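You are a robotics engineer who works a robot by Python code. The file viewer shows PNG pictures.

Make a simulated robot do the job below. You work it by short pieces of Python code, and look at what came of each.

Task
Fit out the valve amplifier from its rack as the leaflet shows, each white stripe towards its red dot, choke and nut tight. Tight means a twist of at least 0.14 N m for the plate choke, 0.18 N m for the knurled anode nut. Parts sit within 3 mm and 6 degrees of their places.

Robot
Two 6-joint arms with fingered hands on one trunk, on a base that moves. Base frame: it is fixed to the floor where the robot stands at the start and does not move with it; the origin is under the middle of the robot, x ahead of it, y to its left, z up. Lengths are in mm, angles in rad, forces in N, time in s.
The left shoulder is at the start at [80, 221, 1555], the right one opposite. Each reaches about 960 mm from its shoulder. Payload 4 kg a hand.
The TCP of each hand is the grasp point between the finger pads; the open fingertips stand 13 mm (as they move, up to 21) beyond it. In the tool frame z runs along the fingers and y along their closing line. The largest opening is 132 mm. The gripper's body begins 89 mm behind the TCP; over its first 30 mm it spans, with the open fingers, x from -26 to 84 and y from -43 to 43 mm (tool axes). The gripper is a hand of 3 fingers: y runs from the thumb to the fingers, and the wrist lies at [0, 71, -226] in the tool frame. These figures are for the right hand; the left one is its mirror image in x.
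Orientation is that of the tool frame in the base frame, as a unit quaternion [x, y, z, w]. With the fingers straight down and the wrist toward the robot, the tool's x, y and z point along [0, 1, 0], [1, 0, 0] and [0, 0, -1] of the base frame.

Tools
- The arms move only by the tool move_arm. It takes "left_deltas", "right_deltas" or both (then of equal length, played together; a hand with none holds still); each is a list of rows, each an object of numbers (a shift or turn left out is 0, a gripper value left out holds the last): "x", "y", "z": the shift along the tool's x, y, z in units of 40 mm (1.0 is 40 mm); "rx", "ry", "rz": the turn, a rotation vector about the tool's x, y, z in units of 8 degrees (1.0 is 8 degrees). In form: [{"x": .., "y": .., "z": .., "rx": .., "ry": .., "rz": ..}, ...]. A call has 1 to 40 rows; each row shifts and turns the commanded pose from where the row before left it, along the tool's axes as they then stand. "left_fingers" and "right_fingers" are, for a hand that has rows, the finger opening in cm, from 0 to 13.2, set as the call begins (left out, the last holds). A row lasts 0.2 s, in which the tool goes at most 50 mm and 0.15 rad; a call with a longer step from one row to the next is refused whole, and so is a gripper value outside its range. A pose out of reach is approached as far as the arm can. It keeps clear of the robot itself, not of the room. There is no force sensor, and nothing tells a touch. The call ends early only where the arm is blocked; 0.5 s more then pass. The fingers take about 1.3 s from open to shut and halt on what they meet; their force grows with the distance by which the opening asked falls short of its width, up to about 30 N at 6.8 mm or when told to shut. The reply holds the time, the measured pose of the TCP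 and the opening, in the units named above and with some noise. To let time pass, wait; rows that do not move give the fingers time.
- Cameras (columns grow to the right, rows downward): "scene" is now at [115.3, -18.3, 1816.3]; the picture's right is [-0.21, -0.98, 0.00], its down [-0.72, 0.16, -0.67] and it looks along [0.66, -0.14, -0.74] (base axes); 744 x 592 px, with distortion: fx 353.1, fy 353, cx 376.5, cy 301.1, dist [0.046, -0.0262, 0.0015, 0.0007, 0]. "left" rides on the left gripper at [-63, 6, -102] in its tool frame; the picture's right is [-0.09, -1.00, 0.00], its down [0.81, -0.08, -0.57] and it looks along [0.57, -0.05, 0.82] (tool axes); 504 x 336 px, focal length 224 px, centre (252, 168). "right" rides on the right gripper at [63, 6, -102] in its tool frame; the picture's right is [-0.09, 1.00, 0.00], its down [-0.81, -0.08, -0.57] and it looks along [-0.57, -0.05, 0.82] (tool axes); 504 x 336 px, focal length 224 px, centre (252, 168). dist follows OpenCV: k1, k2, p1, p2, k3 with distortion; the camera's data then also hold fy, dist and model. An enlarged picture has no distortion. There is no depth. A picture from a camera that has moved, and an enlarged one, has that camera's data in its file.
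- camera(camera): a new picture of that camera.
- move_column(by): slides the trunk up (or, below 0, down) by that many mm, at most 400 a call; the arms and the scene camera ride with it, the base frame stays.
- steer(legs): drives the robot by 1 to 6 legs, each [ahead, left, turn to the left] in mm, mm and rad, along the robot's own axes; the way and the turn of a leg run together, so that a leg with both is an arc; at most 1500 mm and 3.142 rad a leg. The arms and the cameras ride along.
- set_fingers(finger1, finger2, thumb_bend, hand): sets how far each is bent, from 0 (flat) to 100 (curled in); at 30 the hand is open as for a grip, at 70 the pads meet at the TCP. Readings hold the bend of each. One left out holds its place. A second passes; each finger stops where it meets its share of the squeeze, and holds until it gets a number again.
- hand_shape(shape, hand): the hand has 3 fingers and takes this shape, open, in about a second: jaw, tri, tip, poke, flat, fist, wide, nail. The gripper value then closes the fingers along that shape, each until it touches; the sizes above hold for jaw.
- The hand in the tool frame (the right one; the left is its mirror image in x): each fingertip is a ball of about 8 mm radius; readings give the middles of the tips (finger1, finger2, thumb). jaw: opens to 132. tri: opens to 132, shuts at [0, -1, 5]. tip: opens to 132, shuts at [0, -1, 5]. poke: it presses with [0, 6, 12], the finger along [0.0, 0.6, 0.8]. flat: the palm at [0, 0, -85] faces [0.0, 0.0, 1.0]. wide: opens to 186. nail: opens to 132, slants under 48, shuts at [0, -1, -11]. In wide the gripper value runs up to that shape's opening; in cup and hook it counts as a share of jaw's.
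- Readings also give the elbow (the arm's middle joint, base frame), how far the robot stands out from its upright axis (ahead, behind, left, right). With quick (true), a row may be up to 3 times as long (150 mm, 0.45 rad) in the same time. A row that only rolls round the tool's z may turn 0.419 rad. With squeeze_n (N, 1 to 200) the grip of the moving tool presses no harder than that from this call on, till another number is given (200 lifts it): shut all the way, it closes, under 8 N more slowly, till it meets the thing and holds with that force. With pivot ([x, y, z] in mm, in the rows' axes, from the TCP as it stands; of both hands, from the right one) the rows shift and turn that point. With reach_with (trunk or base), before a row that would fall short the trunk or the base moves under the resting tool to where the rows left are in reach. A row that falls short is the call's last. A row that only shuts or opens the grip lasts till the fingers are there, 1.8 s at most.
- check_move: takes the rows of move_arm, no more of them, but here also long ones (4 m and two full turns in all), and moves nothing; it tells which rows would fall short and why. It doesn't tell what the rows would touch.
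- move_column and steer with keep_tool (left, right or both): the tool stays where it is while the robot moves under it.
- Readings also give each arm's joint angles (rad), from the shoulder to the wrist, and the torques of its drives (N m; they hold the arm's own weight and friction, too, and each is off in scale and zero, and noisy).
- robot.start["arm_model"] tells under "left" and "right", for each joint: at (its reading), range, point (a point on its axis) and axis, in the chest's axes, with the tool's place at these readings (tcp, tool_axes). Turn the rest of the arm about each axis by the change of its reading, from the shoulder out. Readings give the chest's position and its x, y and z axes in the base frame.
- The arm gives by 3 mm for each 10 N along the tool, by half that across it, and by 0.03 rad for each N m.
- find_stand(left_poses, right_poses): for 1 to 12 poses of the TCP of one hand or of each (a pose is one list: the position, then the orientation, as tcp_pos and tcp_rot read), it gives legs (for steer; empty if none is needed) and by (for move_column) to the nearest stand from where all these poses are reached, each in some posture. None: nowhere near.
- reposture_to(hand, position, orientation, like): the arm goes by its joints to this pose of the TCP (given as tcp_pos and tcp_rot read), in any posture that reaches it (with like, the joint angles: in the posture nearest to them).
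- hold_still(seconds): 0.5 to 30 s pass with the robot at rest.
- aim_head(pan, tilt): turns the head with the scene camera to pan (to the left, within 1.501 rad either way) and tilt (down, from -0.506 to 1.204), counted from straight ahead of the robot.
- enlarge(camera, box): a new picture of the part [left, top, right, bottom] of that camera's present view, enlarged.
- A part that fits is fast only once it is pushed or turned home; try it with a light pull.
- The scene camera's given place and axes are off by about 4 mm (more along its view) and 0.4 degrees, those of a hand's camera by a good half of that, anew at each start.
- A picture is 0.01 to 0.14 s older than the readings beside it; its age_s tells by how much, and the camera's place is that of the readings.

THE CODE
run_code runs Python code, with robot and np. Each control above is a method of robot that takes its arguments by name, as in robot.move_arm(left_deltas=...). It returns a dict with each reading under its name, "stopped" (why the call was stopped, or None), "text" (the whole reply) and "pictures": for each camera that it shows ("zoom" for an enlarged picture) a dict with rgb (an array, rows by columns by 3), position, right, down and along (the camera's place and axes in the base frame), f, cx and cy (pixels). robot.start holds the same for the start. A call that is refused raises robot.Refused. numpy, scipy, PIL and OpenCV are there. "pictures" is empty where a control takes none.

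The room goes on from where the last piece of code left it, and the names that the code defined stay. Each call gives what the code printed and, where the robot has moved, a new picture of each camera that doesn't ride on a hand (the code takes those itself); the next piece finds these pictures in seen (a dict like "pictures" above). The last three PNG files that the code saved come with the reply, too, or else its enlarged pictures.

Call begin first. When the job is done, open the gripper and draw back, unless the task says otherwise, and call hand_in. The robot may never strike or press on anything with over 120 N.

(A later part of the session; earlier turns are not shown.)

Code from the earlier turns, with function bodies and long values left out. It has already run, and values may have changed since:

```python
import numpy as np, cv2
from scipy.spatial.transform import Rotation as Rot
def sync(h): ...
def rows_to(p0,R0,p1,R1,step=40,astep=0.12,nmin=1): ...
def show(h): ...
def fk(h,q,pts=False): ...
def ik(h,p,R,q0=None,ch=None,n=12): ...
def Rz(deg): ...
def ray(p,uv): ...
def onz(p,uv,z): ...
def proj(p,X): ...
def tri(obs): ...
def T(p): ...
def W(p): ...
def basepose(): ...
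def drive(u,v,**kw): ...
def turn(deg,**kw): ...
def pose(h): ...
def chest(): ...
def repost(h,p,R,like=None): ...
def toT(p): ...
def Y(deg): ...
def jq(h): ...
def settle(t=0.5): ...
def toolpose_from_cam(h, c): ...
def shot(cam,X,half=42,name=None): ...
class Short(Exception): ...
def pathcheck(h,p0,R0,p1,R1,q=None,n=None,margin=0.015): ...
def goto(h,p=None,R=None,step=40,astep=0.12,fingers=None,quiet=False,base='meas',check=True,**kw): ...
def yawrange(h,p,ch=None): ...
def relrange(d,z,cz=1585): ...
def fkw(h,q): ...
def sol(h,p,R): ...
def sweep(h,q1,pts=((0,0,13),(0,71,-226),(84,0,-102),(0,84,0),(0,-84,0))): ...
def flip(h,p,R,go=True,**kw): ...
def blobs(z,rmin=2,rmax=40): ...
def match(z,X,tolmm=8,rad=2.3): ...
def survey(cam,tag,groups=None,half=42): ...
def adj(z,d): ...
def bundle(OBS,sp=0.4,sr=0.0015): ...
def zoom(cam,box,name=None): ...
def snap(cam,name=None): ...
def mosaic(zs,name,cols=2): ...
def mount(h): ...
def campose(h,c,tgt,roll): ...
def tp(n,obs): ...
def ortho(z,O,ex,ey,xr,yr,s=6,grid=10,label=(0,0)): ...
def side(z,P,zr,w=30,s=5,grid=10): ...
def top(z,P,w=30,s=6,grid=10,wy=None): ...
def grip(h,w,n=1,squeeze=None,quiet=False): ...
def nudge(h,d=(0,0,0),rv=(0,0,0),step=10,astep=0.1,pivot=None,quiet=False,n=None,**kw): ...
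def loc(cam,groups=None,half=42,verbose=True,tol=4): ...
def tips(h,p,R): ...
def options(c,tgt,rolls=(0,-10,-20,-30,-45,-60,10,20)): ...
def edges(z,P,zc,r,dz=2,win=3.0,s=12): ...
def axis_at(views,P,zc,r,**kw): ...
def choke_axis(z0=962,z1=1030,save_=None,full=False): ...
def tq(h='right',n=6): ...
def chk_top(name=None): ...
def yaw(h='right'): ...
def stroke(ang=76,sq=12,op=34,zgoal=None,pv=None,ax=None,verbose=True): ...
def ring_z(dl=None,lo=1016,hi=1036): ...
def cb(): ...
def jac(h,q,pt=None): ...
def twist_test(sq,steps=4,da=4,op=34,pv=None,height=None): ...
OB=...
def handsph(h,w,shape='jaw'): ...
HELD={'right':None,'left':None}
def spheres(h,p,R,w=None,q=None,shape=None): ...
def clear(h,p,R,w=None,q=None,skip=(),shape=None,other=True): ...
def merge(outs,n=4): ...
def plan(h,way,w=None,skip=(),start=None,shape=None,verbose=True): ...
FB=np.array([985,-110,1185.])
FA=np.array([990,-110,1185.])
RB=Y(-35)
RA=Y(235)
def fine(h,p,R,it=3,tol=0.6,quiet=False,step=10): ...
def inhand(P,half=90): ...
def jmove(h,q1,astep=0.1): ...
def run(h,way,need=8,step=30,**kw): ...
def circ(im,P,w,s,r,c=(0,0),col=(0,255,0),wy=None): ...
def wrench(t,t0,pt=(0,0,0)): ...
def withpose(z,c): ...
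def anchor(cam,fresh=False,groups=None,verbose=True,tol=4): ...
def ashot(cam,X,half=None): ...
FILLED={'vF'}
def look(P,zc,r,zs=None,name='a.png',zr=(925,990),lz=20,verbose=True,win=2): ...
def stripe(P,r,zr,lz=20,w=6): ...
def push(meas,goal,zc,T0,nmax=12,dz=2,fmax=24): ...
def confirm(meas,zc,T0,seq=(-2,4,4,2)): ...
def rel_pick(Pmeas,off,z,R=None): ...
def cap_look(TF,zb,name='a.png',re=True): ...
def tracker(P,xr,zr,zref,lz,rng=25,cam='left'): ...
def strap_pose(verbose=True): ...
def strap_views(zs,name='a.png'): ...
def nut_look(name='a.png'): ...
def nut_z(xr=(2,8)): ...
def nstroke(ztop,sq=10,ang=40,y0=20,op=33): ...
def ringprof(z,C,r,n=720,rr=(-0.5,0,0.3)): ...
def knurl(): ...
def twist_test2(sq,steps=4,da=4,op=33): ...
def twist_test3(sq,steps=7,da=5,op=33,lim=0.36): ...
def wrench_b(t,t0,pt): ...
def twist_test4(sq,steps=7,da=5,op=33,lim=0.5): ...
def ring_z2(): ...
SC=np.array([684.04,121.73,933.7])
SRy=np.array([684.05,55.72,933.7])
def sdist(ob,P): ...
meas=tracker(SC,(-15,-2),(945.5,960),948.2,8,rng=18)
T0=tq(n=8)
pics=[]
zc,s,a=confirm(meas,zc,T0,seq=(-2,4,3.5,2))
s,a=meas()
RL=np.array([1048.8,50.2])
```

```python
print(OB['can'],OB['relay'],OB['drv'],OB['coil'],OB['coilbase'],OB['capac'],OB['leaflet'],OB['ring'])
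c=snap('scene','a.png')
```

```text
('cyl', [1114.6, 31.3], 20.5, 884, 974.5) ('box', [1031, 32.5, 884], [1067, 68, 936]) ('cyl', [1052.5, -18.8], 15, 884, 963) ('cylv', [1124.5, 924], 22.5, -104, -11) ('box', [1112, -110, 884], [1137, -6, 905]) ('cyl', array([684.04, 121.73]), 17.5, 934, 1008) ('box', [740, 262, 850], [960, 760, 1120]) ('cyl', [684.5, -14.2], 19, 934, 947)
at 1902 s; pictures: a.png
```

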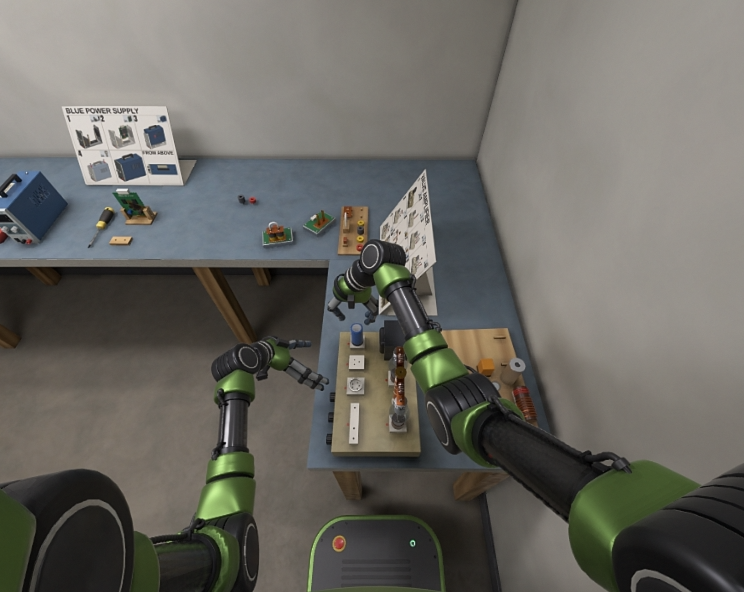

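```python
Rr=Rz(2.7)*Rot.from_euler('x',-20,degrees=True)*Y(180)
print(Rr.as_matrix().round(3))
def rp(z): return np.r_[RL[:2],z-4.5]-Rr.apply([0,0,4.5])
print(rp(926), RL)
way=[([684,122,1115],Y(0)),([900,100,1130],Y(-10)),(FB,RB),('j',FA,RA),(rp(1040),Rr)]
print(plan('right',way,w=50))
```

```text
[[ 0.044 -0.999  0.016]
 [-0.939 -0.047 -0.342]
 [ 0.342  0.    -0.94 ]]
[1048.7274989    51.73738206  925.72861679] [1048.8   50.2]
  [ 684.  122. 1115.] [-0.36  0.56  0.    1.28  0.65 -1.55  2.02] [('capac', 'finger', 54), ('trafo', 'finger', 71), ('bells', 'finger', 73), ('vF', 'finger', 88)]
  [ 900.  100. 1130.] [ 0.03  0.37  0.    1.63  0.71 -1.8   1.96] [('capF', 'finger', 73), ('strap', 'finger', 75), ('vF', 'finger', 77), ('capFp', 'finger', 81)]
  [ 985. -110. 1185.] [ 0.32 -0.12  0.    2.42  0.73 -1.96  2.27] [('strap', 'thumb', 97), ('capF', 'thumb', 97), ('wall', 'wrist', 99), ('resF', 'thumb', 103)]
  [ 990. -110. 1185.] [-0.03 -0.2   0.    2.5  -0.4  -1.7  -2.67] [('wall', 'wrist', 99), ('nutF', 'finger', 125), ('resN', 'finger', 129), ('chokestud', 'finger', 135)]
  [1049.   52. 1040.] [ 0.03  0.43  0.    1.22 -0.76 -1.85 -1.92] [('can', 'thumb', 55), ('drv', 'finger', 83), ('relay', 'finger', 87), ('wall', 'thumb', 91)]
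54
at 1902 s; pictures: none, as the robot has not moved
```

```python
run('right',way,w=50)
settle(0.8)
fine('right',rp(1000),Rr)
z1=shot('right',np.r_[RL[:2],925],100)
mosaic([top(z1,np.r_[RL[:2],935.5],30,9,5), top(z1,np.r_[1080,10,950],70,4,10)],'a.png')
c=snap('right','b.png')
```

```text
[ 684.  122. 1115.] [-0.36  0.56  0.    1.28  0.65 -1.55  2.02] [('capac', 'finger', 54), ('trafo', 'finger', 71), ('bells', 'finger', 73), ('vF', 'finger', 88)]
  [ 900.  100. 1130.] [ 0.03  0.37  0.    1.63  0.71 -1.8   1.96] [('capF', 'finger', 73), ('strap', 'finger', 75), ('vF', 'finger', 77), ('capFp', 'finger', 81)]
  [ 985. -110. 1185.] [ 0.32 -0.12  0.    2.42  0.73 -1.96  2.27] [('strap', 'thumb', 97), ('capF', 'thumb', 97), ('wall', 'wrist', 99), ('resF', 'thumb', 103)]
  [ 990. -110. 1185.] [-0.03 -0.2   0.    2.5  -0.4  -1.7  -2.67] [('wall', 'wrist', 99), ('nutF', 'finger', 125), ('resN', 'finger', 129), ('chokestud', 'finger', 135)]
  [1049.   52. 1040.] [ 0.03  0.43  0.    1.22 -0.76 -1.85 -1.92] [('can', 'thumb', 55), ('drv', 'finger', 83), ('relay', 'finger', 87), ('wall', 'thumb', 91)]
right t 1921.3 pos [1050.6   51.9 1039. ] z [ 0.011 -0.344 -0.939] y [-0.999 -0.041  0.003] w 49.6 stop None
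right t 1926.0 pos [1048.7   51.1  999.3] z [ 0.015 -0.345 -0.939] y [-0.999 -0.052  0.003] w 49.6 stop None
at 1926 s; pictures: scene, a.png, b.png
```

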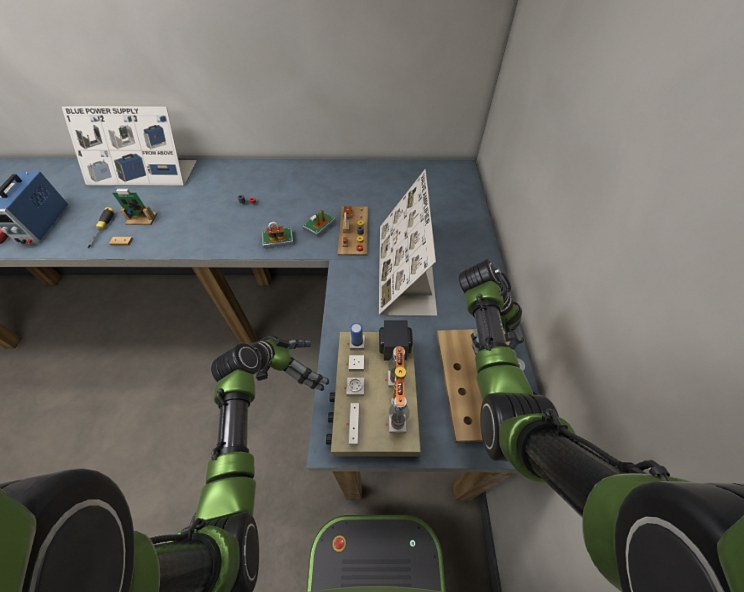

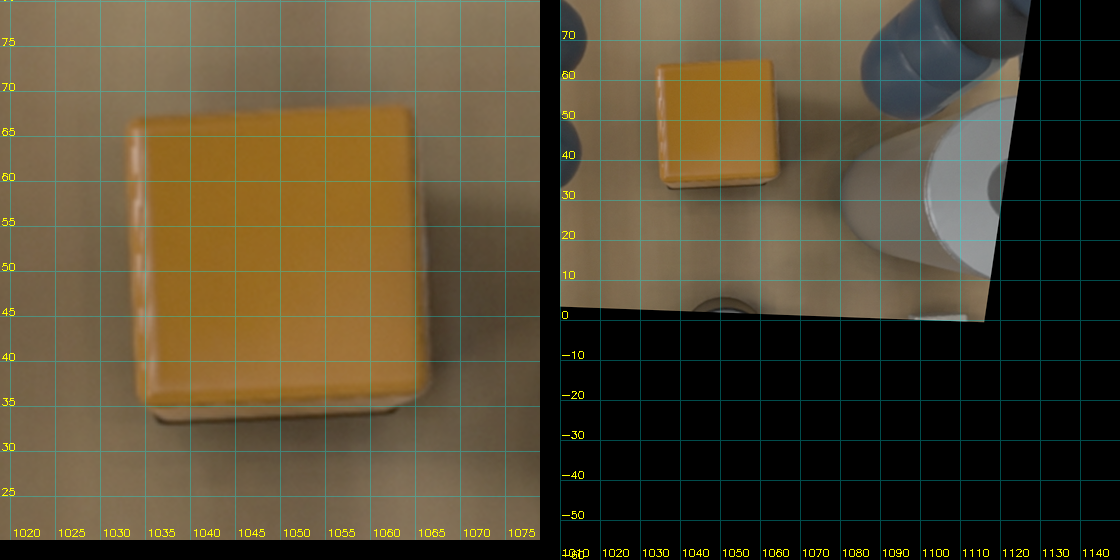

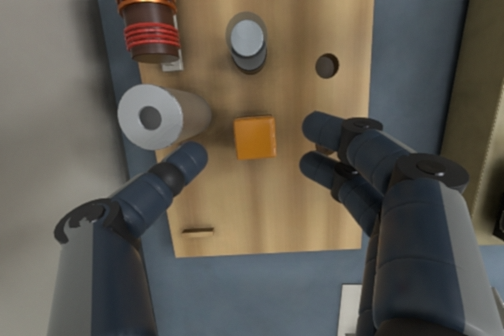

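```python
RL=np.array([1049.7,51.6])
grip('right',44,n=3,squeeze=20)
p,R=pose('right')
t=rp(950)
print(plan('right',[(t,Rr),(rp(926),Rr)],skip=('relay',)))
nudge('right',np.r_[(t-p)[:2],0],quiet=True); nudge('right',[0,0,t[2]-p[2]],step=8); settle(0.6); show('right')
z1=shot('right',np.r_[RL[:2],925],100)
mosaic([top(z1,np.r_[RL[:2],935.5],30,9,5)],'a.png')
c=snap('right','b.png')
```

```text
w 44.6 bend [57.0, 57.0, 56.0] tips [[11.1, 29.6, 5.0], [-11.8, 28.4, 4.7], [0.5, -31.4, 3.6]] None
  [1050.   53.  950.] [ 0.04  0.49  0.    0.85 -0.72 -1.62 -1.71] [('can', 'thumb', 8), ('drv', 'finger', 42), ('rack', 'finger', 48), ('bar2', 'thumb', 51)]
  [1050.   53.  926.] [ 0.04  0.54  0.    0.7  -0.72 -1.54 -1.64] [('can', 'thumb', 8), ('rack', 'finger', 24), ('bar2', 'thumb', 31), ('drv', 'finger', 42)]
8
right t 1929.4 pos [1049.9   54.3  950.1] z [ 0.014 -0.345 -0.939] y [-0.999 -0.049  0.003] w 44.9 stop None
right t 1930.0 pos [1049.8   54.2  950.1] z [ 0.015 -0.345 -0.939] y [-0.999 -0.052  0.003] w 44.9 stop None
at 1930 s; pictures: scene, a.png, b.png
```

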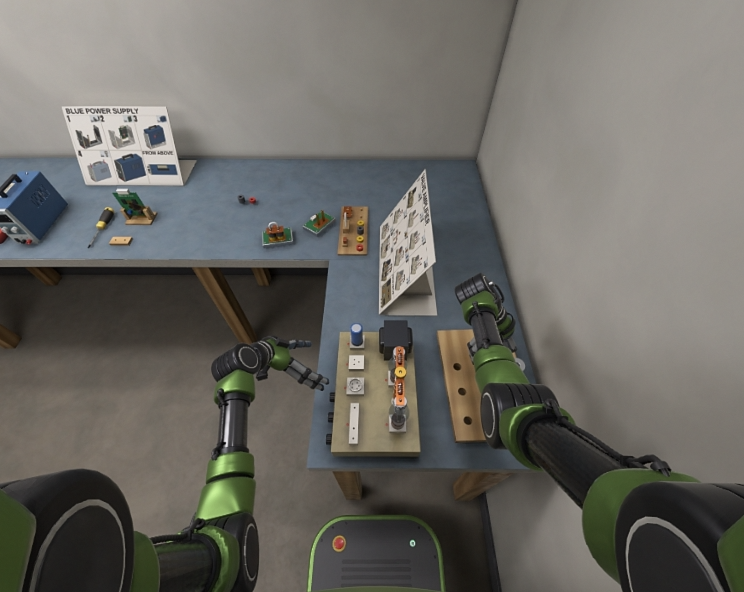

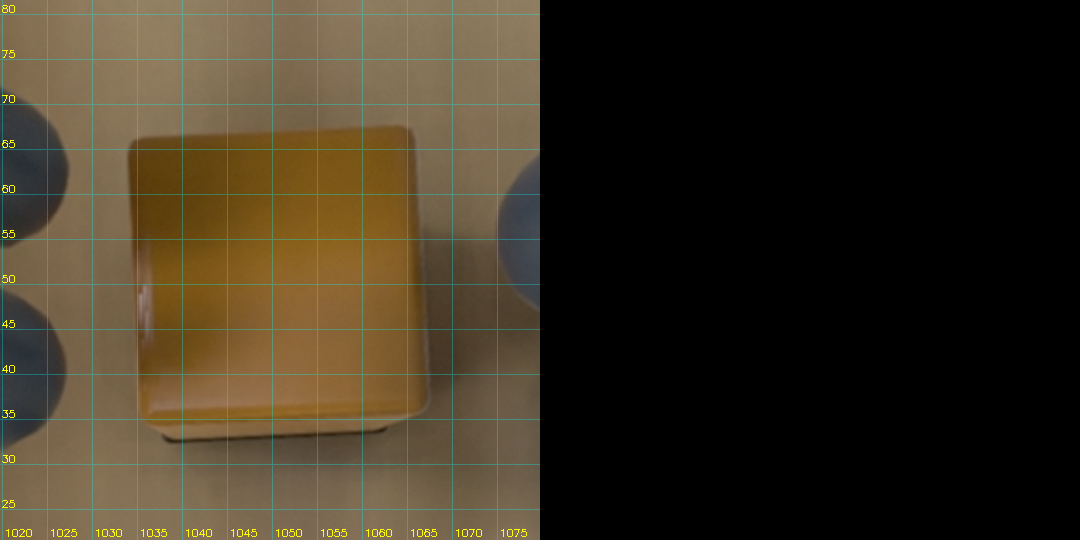

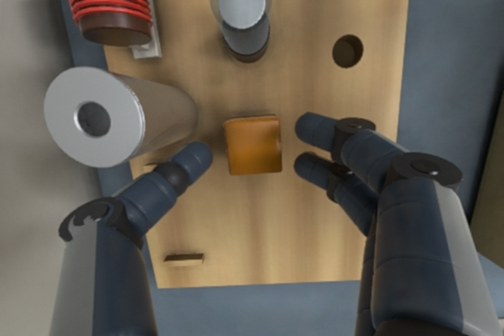

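```python
nudge('right',[0.3,-1.6,0],quiet=True); settle(0.4)
nudge('right',[0,0,-24],step=6); settle(0.6); show('right')
z1=shot('right',np.r_[RL[:2],925],100)
mosaic([top(z1,np.r_[RL[:2],935.5],30,9,5)],'a.png')
c=snap('right','b.png')
```

```text
Traceback (most recent call last):
  File "code140", line 1, in <module>
    nudge('right',[0.3,-1.6,0],quiet=True); settle(0.4)
                                            ~~~~~~^^^^^
  File "code17", line 3, in settle
    def settle(t=0.5): return upd(robot.hold_still(seconds=t))
                                  ~~~~~~~~~~~~~~~~^^^^^^^^^^^
Refused: 0.4 is not a number from 0.5 to 30
at 1931 s; pictures: scene
```

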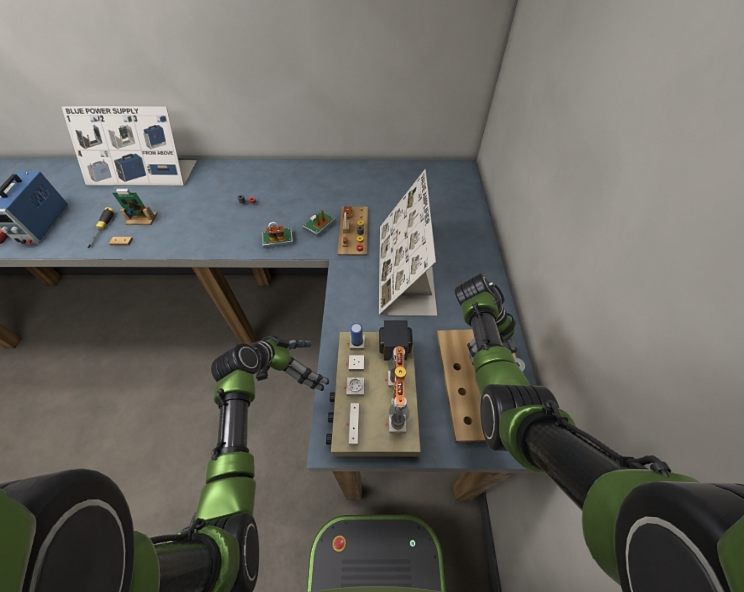

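```python
settle(0.5); show('right')
nudge('right',[0,0,-24],step=6); settle(0.6); show('right')
z1=shot('right',np.r_[RL[:2],925],100)
mosaic([top(z1,np.r_[RL[:2],935.5],30,9,5)],'a.png')
c=snap('right','b.png')
```

```text
right t 1931.1 pos [1049.9   52.   950. ] z [ 0.015 -0.345 -0.939] y [-0.999 -0.052  0.003] w 44.9 stop None
right t 1932.2 pos [1048.3   53.   925. ] z [ 0.015 -0.345 -0.939] y [-0.999 -0.052  0.003] w 44.9 stop None
right t 1932.8 pos [1048.2   53.1  925.2] z [ 0.015 -0.345 -0.939] y [-0.999 -0.052  0.003] w 44.9 stop None
at 1933 s; pictures: scene, a.png, b.png
```

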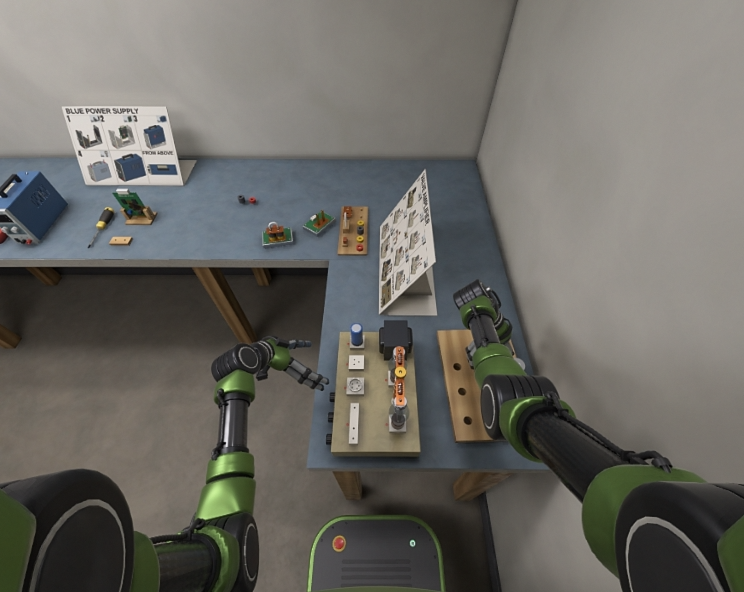

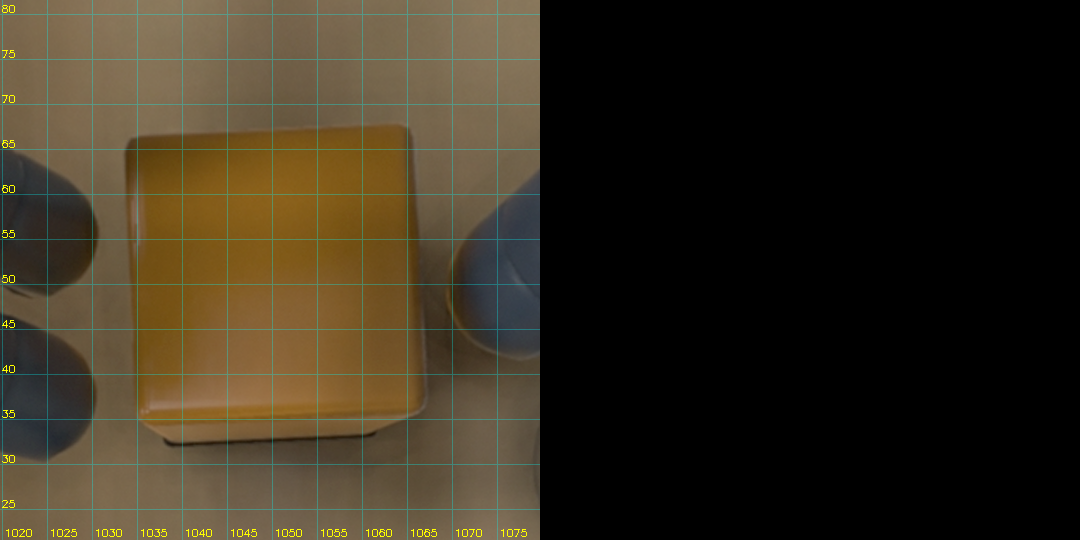

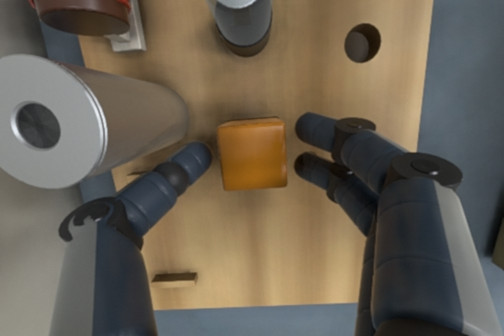

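```python
nudge('right',[1.2,0,0],quiet=True); settle(0.5); show('right')
grip('right',0,n=8,squeeze=20); settle(0.5); show('right')
PK=pose('right')
z1=shot('right',np.r_[RL[:2],925],100)
nudge('right',[0,0,30],step=5); settle(0.6); show('right')
z2=shot('right',np.r_[RL[:2],955],100)
dz=pose('right')[0][2]-PK[0][2]
mosaic([top(z1,np.r_[RL[:2],935.5],30,9,5),top(z2,np.r_[RL[:2],935.5+dz],30,9,5)],'a.png')
c=snap('right','b.png')
```

```text
right t 1934.0 pos [1050.    52.7  925.3] z [ 0.015 -0.345 -0.939] y [-0.999 -0.052  0.003] w 44.9 stop None
w 30.4 bend [61.0, 61.0, 61.0] tips [[12.9, 22.8, 5.2], [-12.0, 22.7, 5.1], [-0.4, -21.7, 2.8]] None
right t 1937.0 pos [1049.9   52.7  925.2] z [ 0.014 -0.346 -0.938] y [-0.999 -0.052  0.005] w 30.4 stop None
right t 1938.6 pos [1050.6   53.3  956.4] z [ 0.016 -0.343 -0.939] y [-0.999 -0.052  0.002] w 30.0 stop None
right t 1939.2 pos [1050.5   53.1  956.4] z [ 0.015 -0.345 -0.939] y [-0.999 -0.052  0.003] w 29.7 stop None
at 1939 s; pictures: scene, a.png, b.png
```

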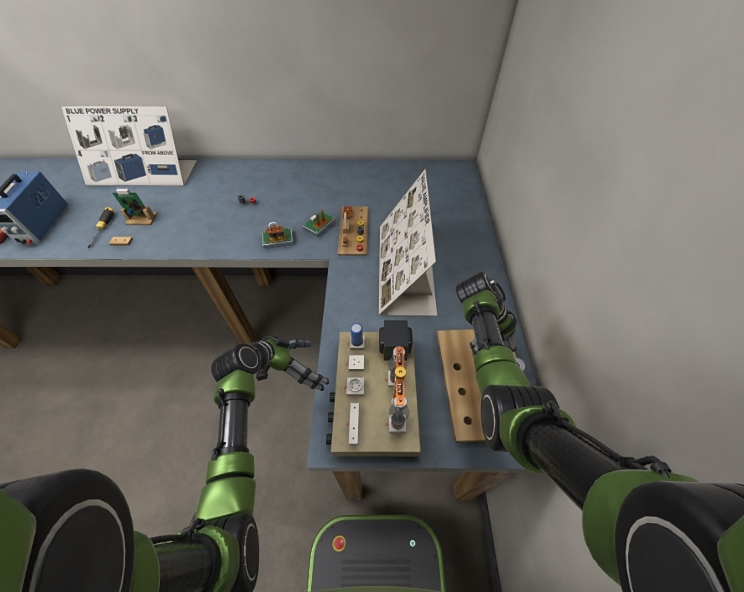

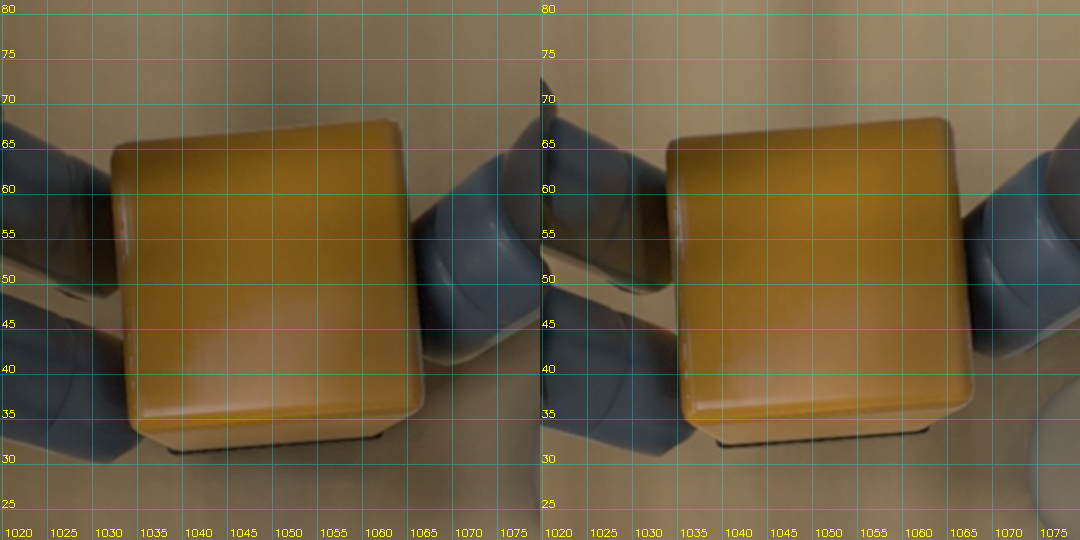

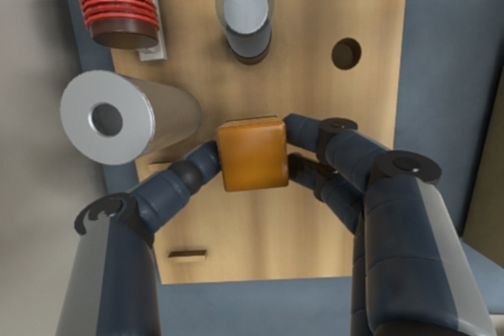

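```python
p,R=pose('right')
OB.pop('relay',None)
HELD['right']=[np.r_[R.inv().apply(np.array([1050.7,51.5,z])-p),r] for z,r in [(950,23),(930,24),(910,12)]]
Rp=Rz(-184.3)*R
relb=R.inv().apply(np.array([1050.7,51.5,884+31.2])-p)   # base centre in tool frame
print(relb, Rp.as_matrix().round(3))
def pp(zb): return np.r_[SRy[:2],zb]-Rp.apply(relb)
print(pp(933.7))
way=[(rp(1060),Rr),(FA,RA),('j',FB,RB),([900,80,1150],Y(-10)),([700,60,1150],Rp),(pp(1000),Rp)]
print(plan('right',way))
print(plan('right',[(pp(933.7),Rp)],start=(pp(1000),Rp,sol('right',pp(1000),Rp))))
```

```text
[-12.70099647  -0.2821074   39.2262018 ] [[ 0.02   1.     0.011]
 [ 0.938 -0.023  0.345]
 [ 0.345  0.003 -0.939]]
[684.15248658  54.0954078  974.9       ]
  [1050.   53. 1060.] [ 0.04  0.44  0.    1.27 -0.77 -1.89 -1.96] [('can', 'thumb', 14), ('rack', 'held', 27), ('drv', 'held', 31), ('bar2', 'held', 51)]
  [ 990. -110. 1185.] [-0.03 -0.2   0.    2.5  -0.4  -1.7  -2.67] [('can', 'held', 55), ('drv', 'held', 62), ('wall', 'thumb', 100), ('coil', 'held', 103)]
  [ 985. -110. 1185.] [ 0.32 -0.12  0.    2.42  0.73 -1.96  2.27] [('wall', 'wrist', 99), ('nutF', 'held', 106), ('resF', 'held', 111), ('chokestud', 'held', 117)]
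  [ 900.   80. 1150.] [ 0.03  0.34  0.    1.74  0.72 -1.86  2.01] [('capF', 'held', 90), ('strap', 'held', 91), ('vF', 'held', 92), ('resF', 'held', 98)]
  [ 700.   60. 1150.] [-0.45  0.22  0.    1.87  0.47 -1.46  2.02] [('capF', 'held', 32), ('strap', 'held', 34), ('capFp', 'held', 38), ('vF', 'held', 41)]
  [ 684.   54. 1041.] [-0.49  0.15  0.    1.62  0.48 -1.17  1.91] [('capac', 'held', 25), ('vF', 'finger', 29), ('capF', 'finger', 34), ('strap', 'finger', 37)]
14
  [684.  54. 975.] [-0.49  0.15  0.    1.43  0.53 -1.    1.8 ] [('socks', 'held', -18), ('chassis', 'held', -2), ('bells', 'finger', 18), ('nutF', 'wrist', 23)]
-18
at 1939 s; pictures: none, as the robot has not moved
```

```python
way=[(rp(1060),Rr,15),(FA,RA),('j',FB,RB),([900,100,1160],Y(-10)),([700,90,1160],Rp),(pp(1060),Rp),(pp(975),Rp,15)]
run('right',way)
settle(0.8); fine('right',pp(960),Rp)
anchor('left'); anchor('scene')
a=ashot('left',SRy+[0,0,35],60); b=ashot('scene',SRy+[0,0,50])
mosaic([side(a,SRy,(925,1020),35,7,5),top(b,np.r_[SRy[:2],960+51.5],35,8,5)],'a.png')
z2=inhand([0,0,0],100)
mosaic([top(z2,np.r_[SRy[:2],960+51.5],30,9,5)],'b.png')
c=snap('left','c.png')
```

```text
[1050.   53. 1060.] [ 0.04  0.44  0.    1.27 -0.77 -1.89 -1.96] [('can', 'thumb', 14), ('rack', 'held', 27), ('drv', 'held', 31), ('bar2', 'held', 51)]
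  [ 990. -110. 1185.] [-0.03 -0.2   0.    2.5  -0.4  -1.7  -2.67] [('can', 'held', 55), ('drv', 'held', 62), ('wall', 'thumb', 100), ('coil', 'held', 103)]
  [ 985. -110. 1185.] [ 0.32 -0.12  0.    2.42  0.73 -1.96  2.27] [('wall', 'wrist', 99), ('nutF', 'held', 106), ('resF', 'held', 111), ('chokestud', 'held', 117)]
  [ 900.  100. 1160.] [ 0.03  0.4   0.    1.68  0.72 -1.86  2.01] [('capF', 'held', 101), ('strap', 'held', 101), ('wall', 'wrist', 103), ('vF', 'held', 103)]
  [ 700.   90. 1160.] [-0.42  0.29  0.    1.79  0.48 -1.47  2.  ] [('capF', 'held', 59), ('strap', 'held', 61), ('capFp', 'held', 65), ('vF', 'held', 65)]
  [ 684.   54. 1101.] [-0.49  0.18  0.    1.77  0.46 -1.32  1.99] [('capF', 'finger', 55), ('strap', 'finger', 55), ('capac', 'held', 55), ('resF', 'finger', 57)]
  [ 684.   54. 1016.] [-0.49  0.15  0.    1.56  0.5  -1.11  1.87] [('socks', 'held', 24), ('vF', 'finger', 24), ('capac', 'held', 25), ('capF', 'finger', 35)]
right t 1962.0 pos [ 683.9   55.6 1018. ] z [ 0.01   0.345 -0.939] y [ 1.    -0.02   0.004] w 29.4 stop None
right t 1966.3 pos [ 683.5   54.8 1001. ] z [ 0.011  0.342 -0.94 ] y [ 1.    -0.02   0.004] w 29.4 stop None
left holes {'relay': 3, 'coil': 1} err [0.14 0.24] d [-0.1735 -0.1464  0.3662  0.0001 -0.0001 -0.    ]
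scene holes {'drv': 3, 'coil': 3} err [0.12 0.24] d [ 0.0017 -0.0189  0.1295  0.0001  0.0003  0.0004]
at 1966 s; pictures: scene, a.png, b.png, c.png
```

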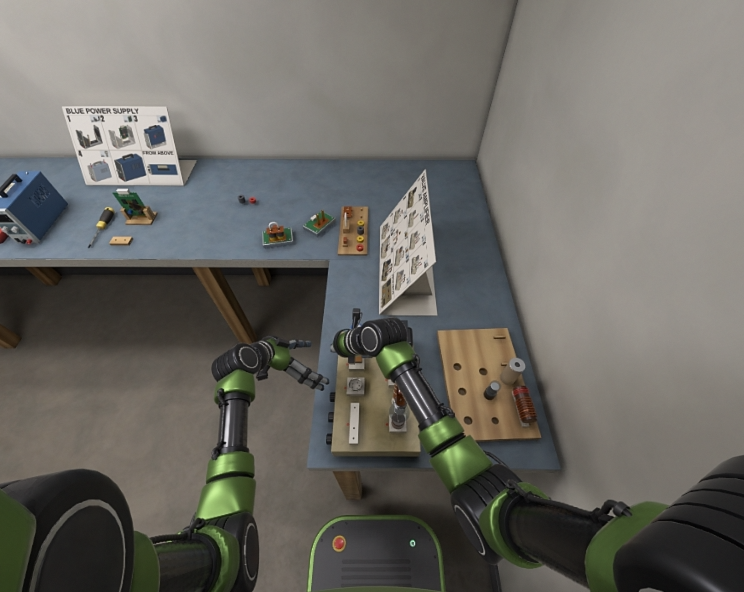

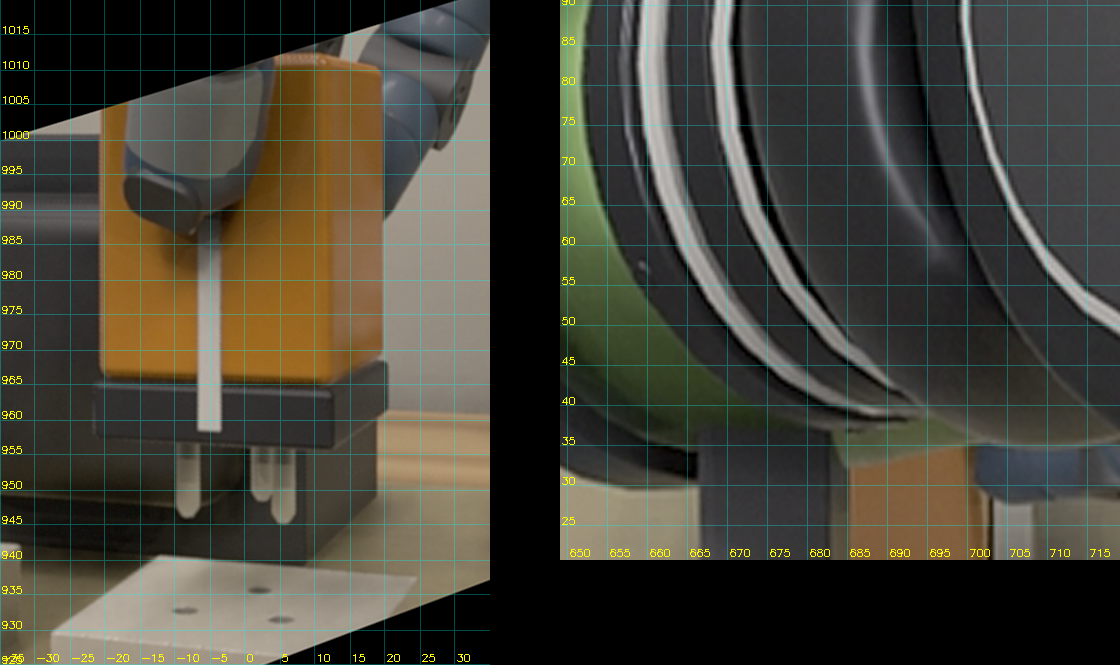

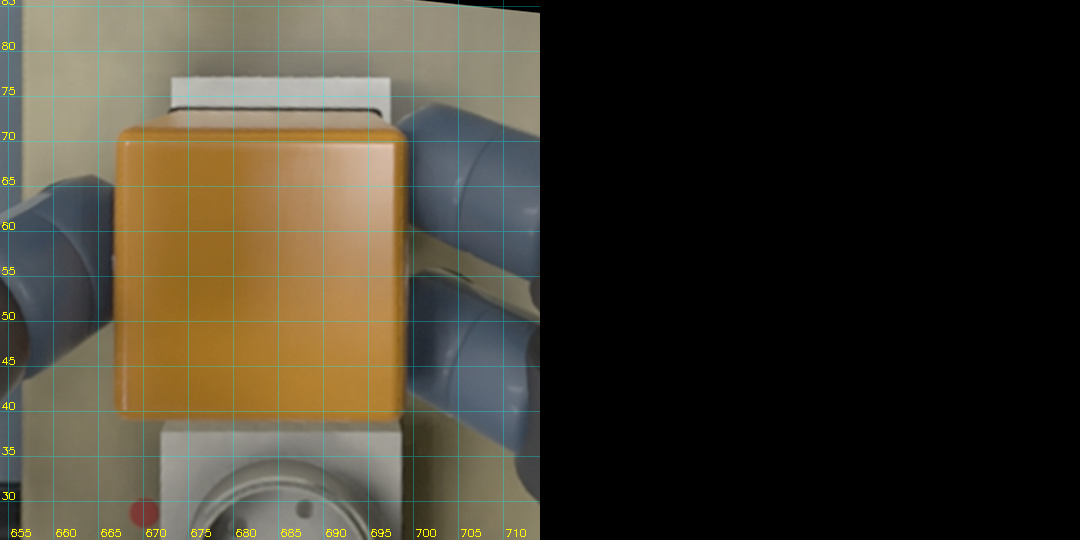

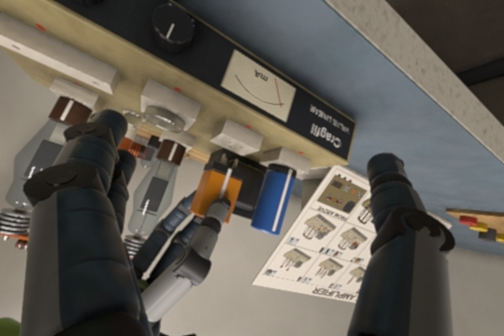

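```python
nudge('right',[-0.2,0.2,-11],step=4,quiet=True); settle(0.6); show('right')
def relview(zb):
    anchor('left',verbose=False); anchor('scene',verbose=False)
    a=ashot('left',SRy+[0,0,12],42); b=ashot('scene',SRy+[0,0,20])
    z2=inhand([0,0,0],100)
    mosaic([side(a,SRy,(925,975),25,11,5),ortho(b,[SRy[0],SRy[1]-17,0],[1,0,0],[0,0,1],(-25,25),(900,980),7,5),top(z2,np.r_[SRy[:2]+[0,17],zb+6],25,11,5,wy=15)],'a.png')
    return a,b,z2
a,b,z2=relview(949)
```

```text
right t 1967.9 pos [683.   54.8 988.5] z [ 0.011  0.342 -0.94 ] y [ 1.    -0.02   0.004] w 29.4 stop None
at 1968 s; pictures: scene, a.png
```

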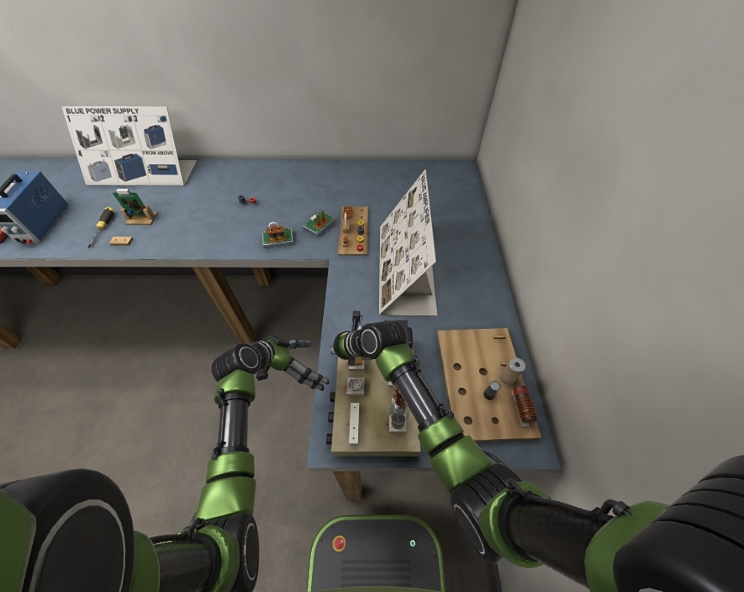

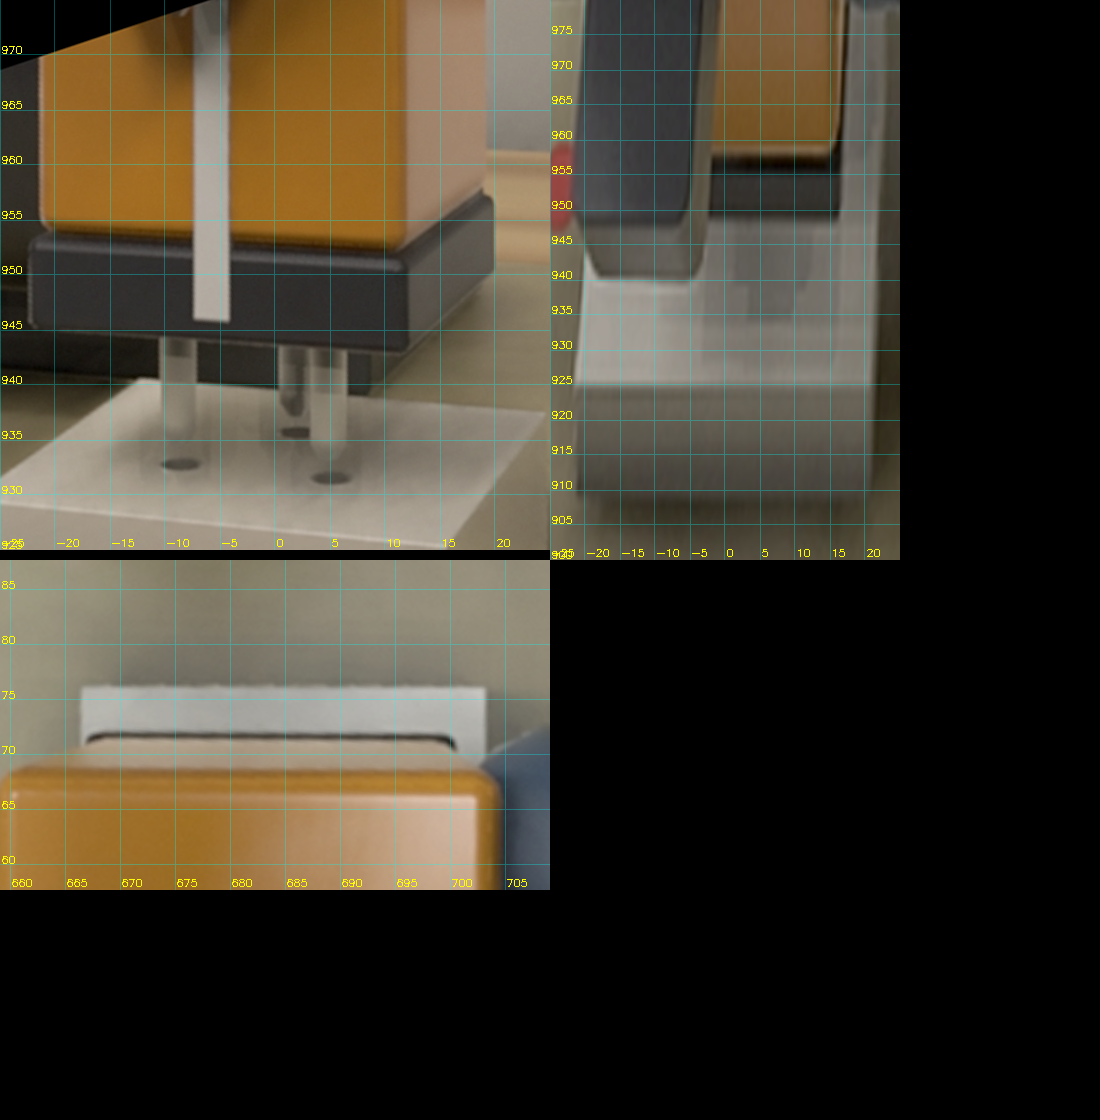

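```python
T0=tq()
meas=tracker(SRy,(-24,13),(943,960),947.5,12)
print(meas()[0])
nudge('right',[0.5,-0.2,-1.0],quiet=True); settle(0.5); print(meas()[0],wrench(tq(),T0)); show('right')
zc=946.5
zc,s,a=push(meas,941,zc,T0,nmax=4,dz=1.5,fmax=8)
a,b,z2=relview(s['top'])
```

```text
{'lat': 0.0, 'top': 947.5, 'sc': 1.0}
{'lat': 1.12, 'top': 946.5, 'sc': 1.0} [ 0.19 -0.79  0.37  0.17 -0.   -0.12]
right t 1972.4 pos [683.7  54.6 988.1] z [ 0.011  0.342 -0.94 ] y [ 1.    -0.02   0.004] w 29.4 stop None
945.0 {'lat': 0.75, 'top': 945.25, 'sc': 1.0} [-1.27  0.69 -0.11 -0.11 -0.2  -0.06] [682.5  55.  987.2]
943.5 {'lat': 0.38, 'top': 943.75, 'sc': 0.94} [-1.01 -0.96 -0.72  0.18 -0.08 -0.17] [683.   53.1 985.1]
942.0 {'lat': 0.5, 'top': 942.75, 'sc': 0.91} [-0.84  1.17 -3.98 -0.2  -0.04  0.01] [684.2  55.  984.4]
940.5 {'lat': 0.38, 'top': 942.0, 'sc': 0.9} [-0.59  0.42 -4.68 -0.04  0.02  0.01] [684.9  53.7 983.6]
at 1984 s; pictures: scene, a.png
```

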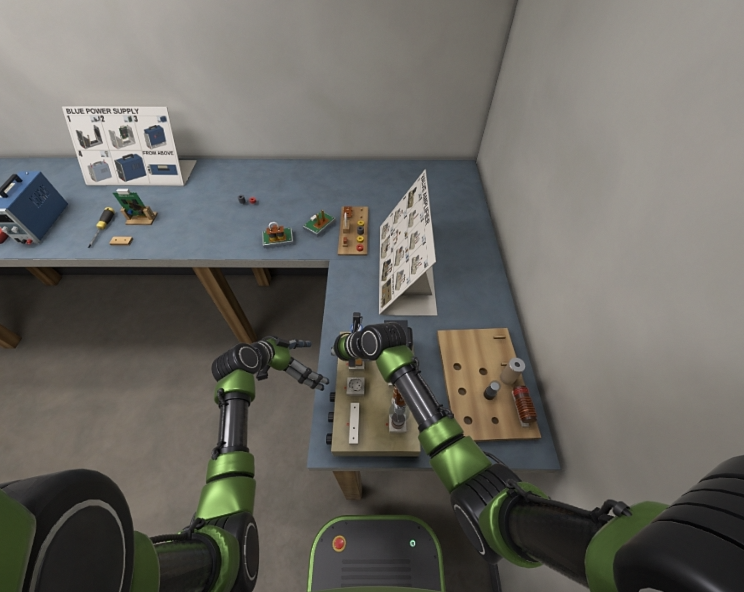

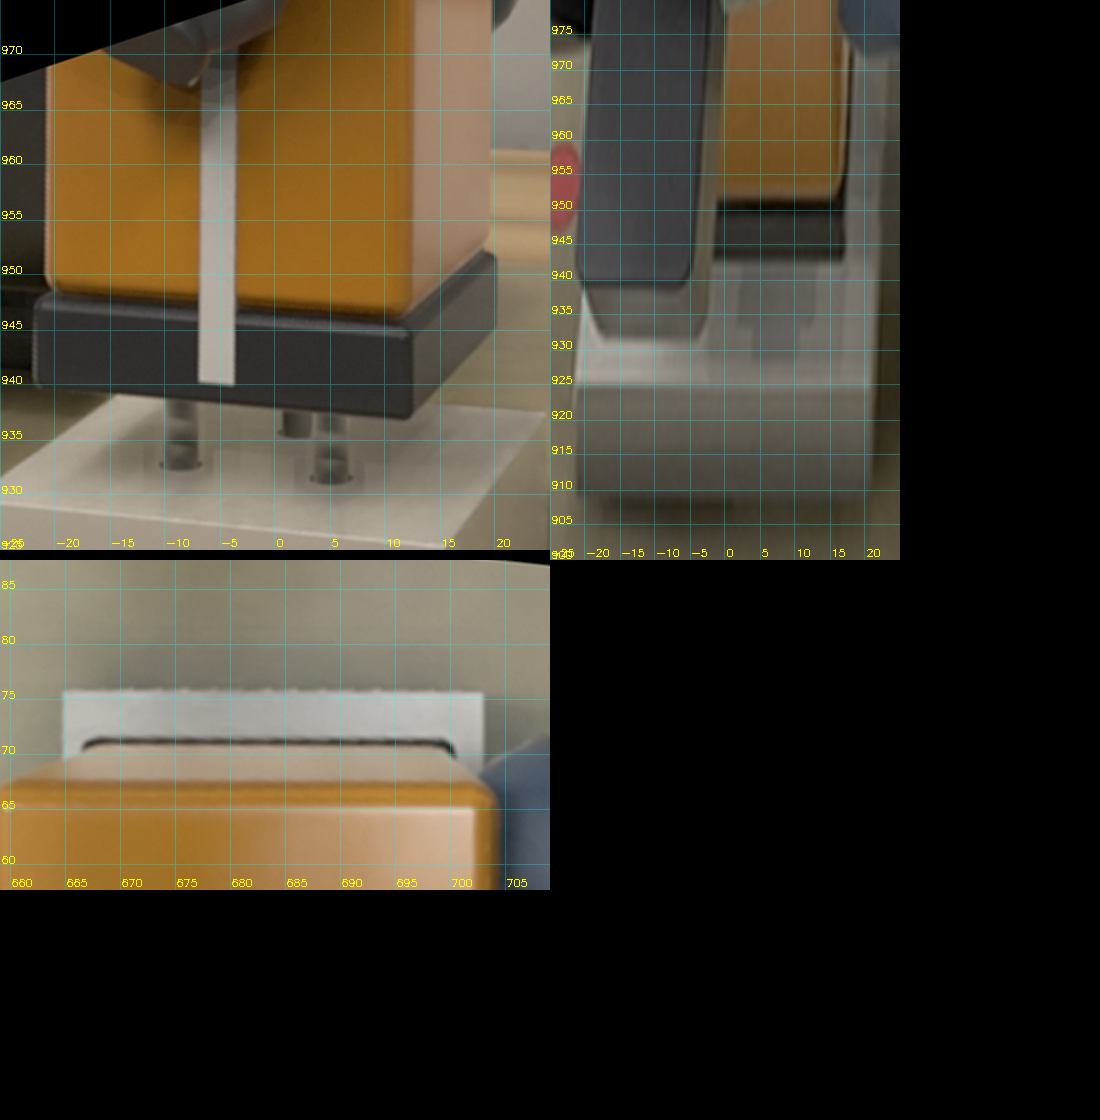

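```python
zc,s,a=push(meas,933.6,zc,T0,nmax=9,dz=2,fmax=21)
a,b,z2=relview(s['top'])
```

```text
938.5 {'lat': 0.38, 'top': 940.12, 'sc': 0.88} [-1.6   0.48 -4.28  0.01 -0.05 -0.03] [683.6  53.5 981.7]
936.5 {'lat': 0.12, 'top': 939.0, 'sc': 0.87} [-2.24  1.57 -7.63 -0.2  -0.14 -0.07] [684.8  54.1 981.2]
934.5 {'lat': 0.0, 'top': 937.88, 'sc': 0.87} [ -2.68   2.5  -10.49  -0.32  -0.06  -0.  ] [683.6  54.7 980.5]
932.5 {'lat': 0.0, 'top': 937.5, 'sc': 0.87} [ -2.87   3.22 -13.14  -0.38  -0.15  -0.02] [683.   55.1 978.9]
930.5 {'lat': 0.12, 'top': 937.0, 'sc': 0.87} [ -2.65   1.94 -14.25  -0.24  -0.18  -0.03] [683.5  54.8 977.7]
928.5 {'lat': 0.38, 'top': 933.75, 'sc': 0.83} [ -1.25   1.58 -10.38  -0.21  -0.03   0.01] [684.3  55.1 975.9]
926.5 {'lat': 0.25, 'top': 933.62, 'sc': 0.8} [ -1.59   4.09 -13.6   -0.36  -0.06   0.05] [685.8  54.9 974.9]
924.5 {'lat': 0.12, 'top': 933.62, 'sc': 0.8} [ -2.93   3.93 -17.01  -0.4   -0.11   0.04] [685.7  54.9 974.6]
922.5 {'lat': 0.12, 'top': 933.5, 'sc': 0.8} [ -3.65   6.61 -20.77  -0.53  -0.19   0.05] [683.9  54.6 973.9]
at 2010 s; pictures: scene, a.png
```

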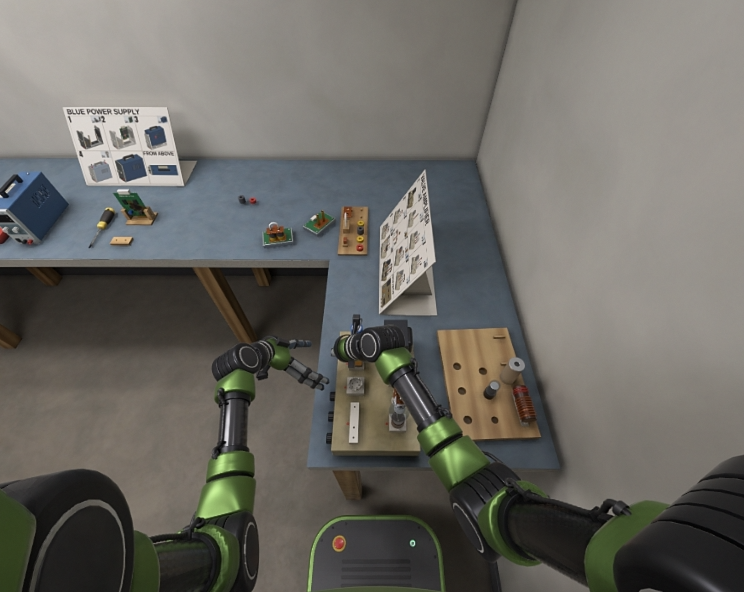

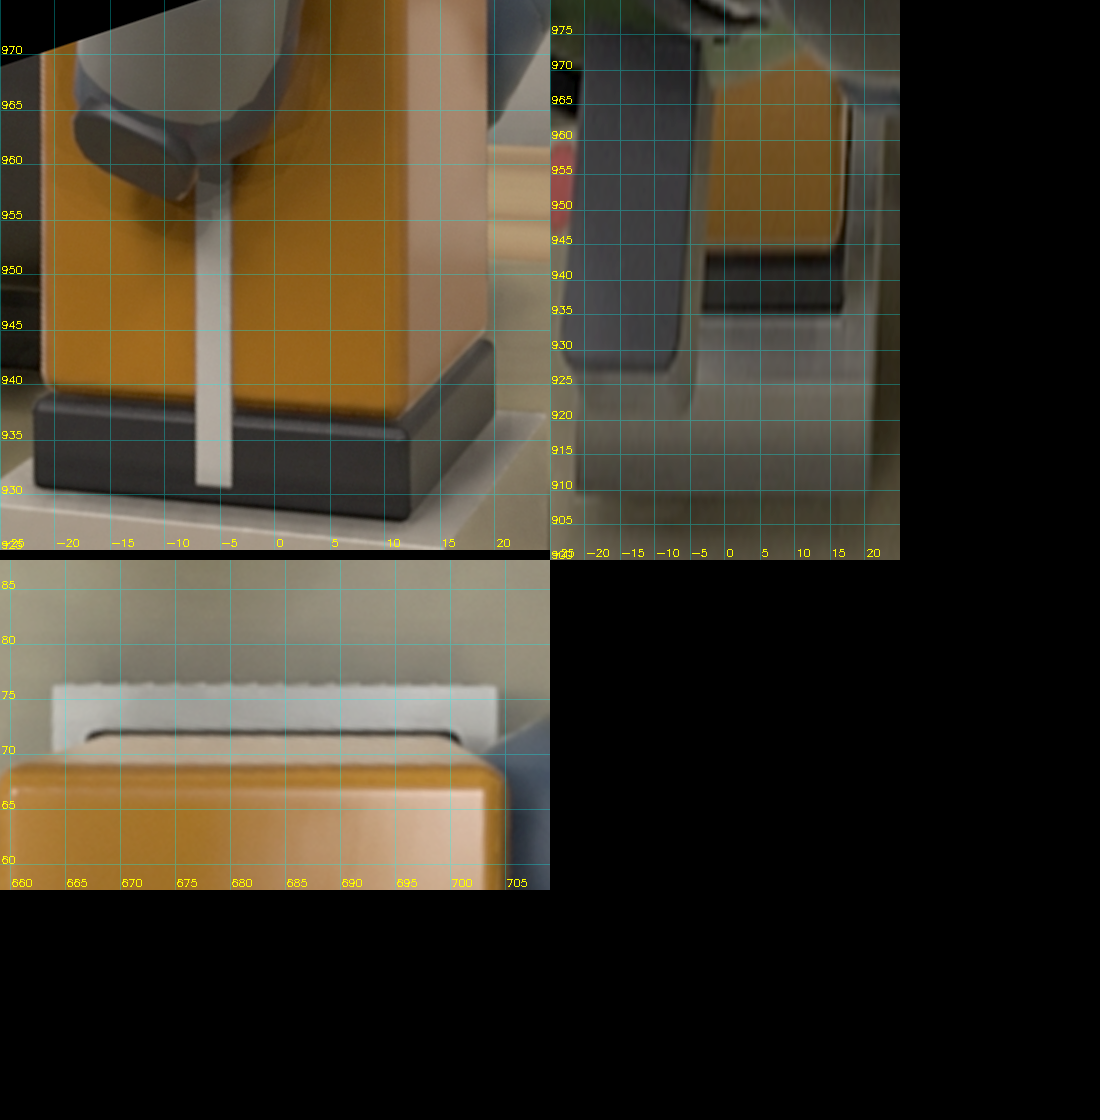

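```python
zc,s,a=confirm(meas,zc,T0,seq=(4,4,3,2))
```

```text
926.5 {'lat': 0.38, 'top': 933.62, 'sc': 0.8} [ -2.53   2.9  -13.24  -0.43  -0.14   0.02]
930.5 {'lat': 0.62, 'top': 933.75, 'sc': 0.8} [-0.29  2.35 -6.8  -0.23 -0.05  0.02]
933.5 {'lat': 0.62, 'top': 933.75, 'sc': 0.81} [ 0.65  0.25 -0.91 -0.11  0.04 -0.04]
935.5 {'lat': 0.62, 'top': 933.88, 'sc': 0.82} [ 0.96 -2.2   4.34  0.18  0.13 -0.04]
at 2021 s; pictures: scene, 7486_zoom.png, 7488_zoom.png, 7490_zoom.png
```

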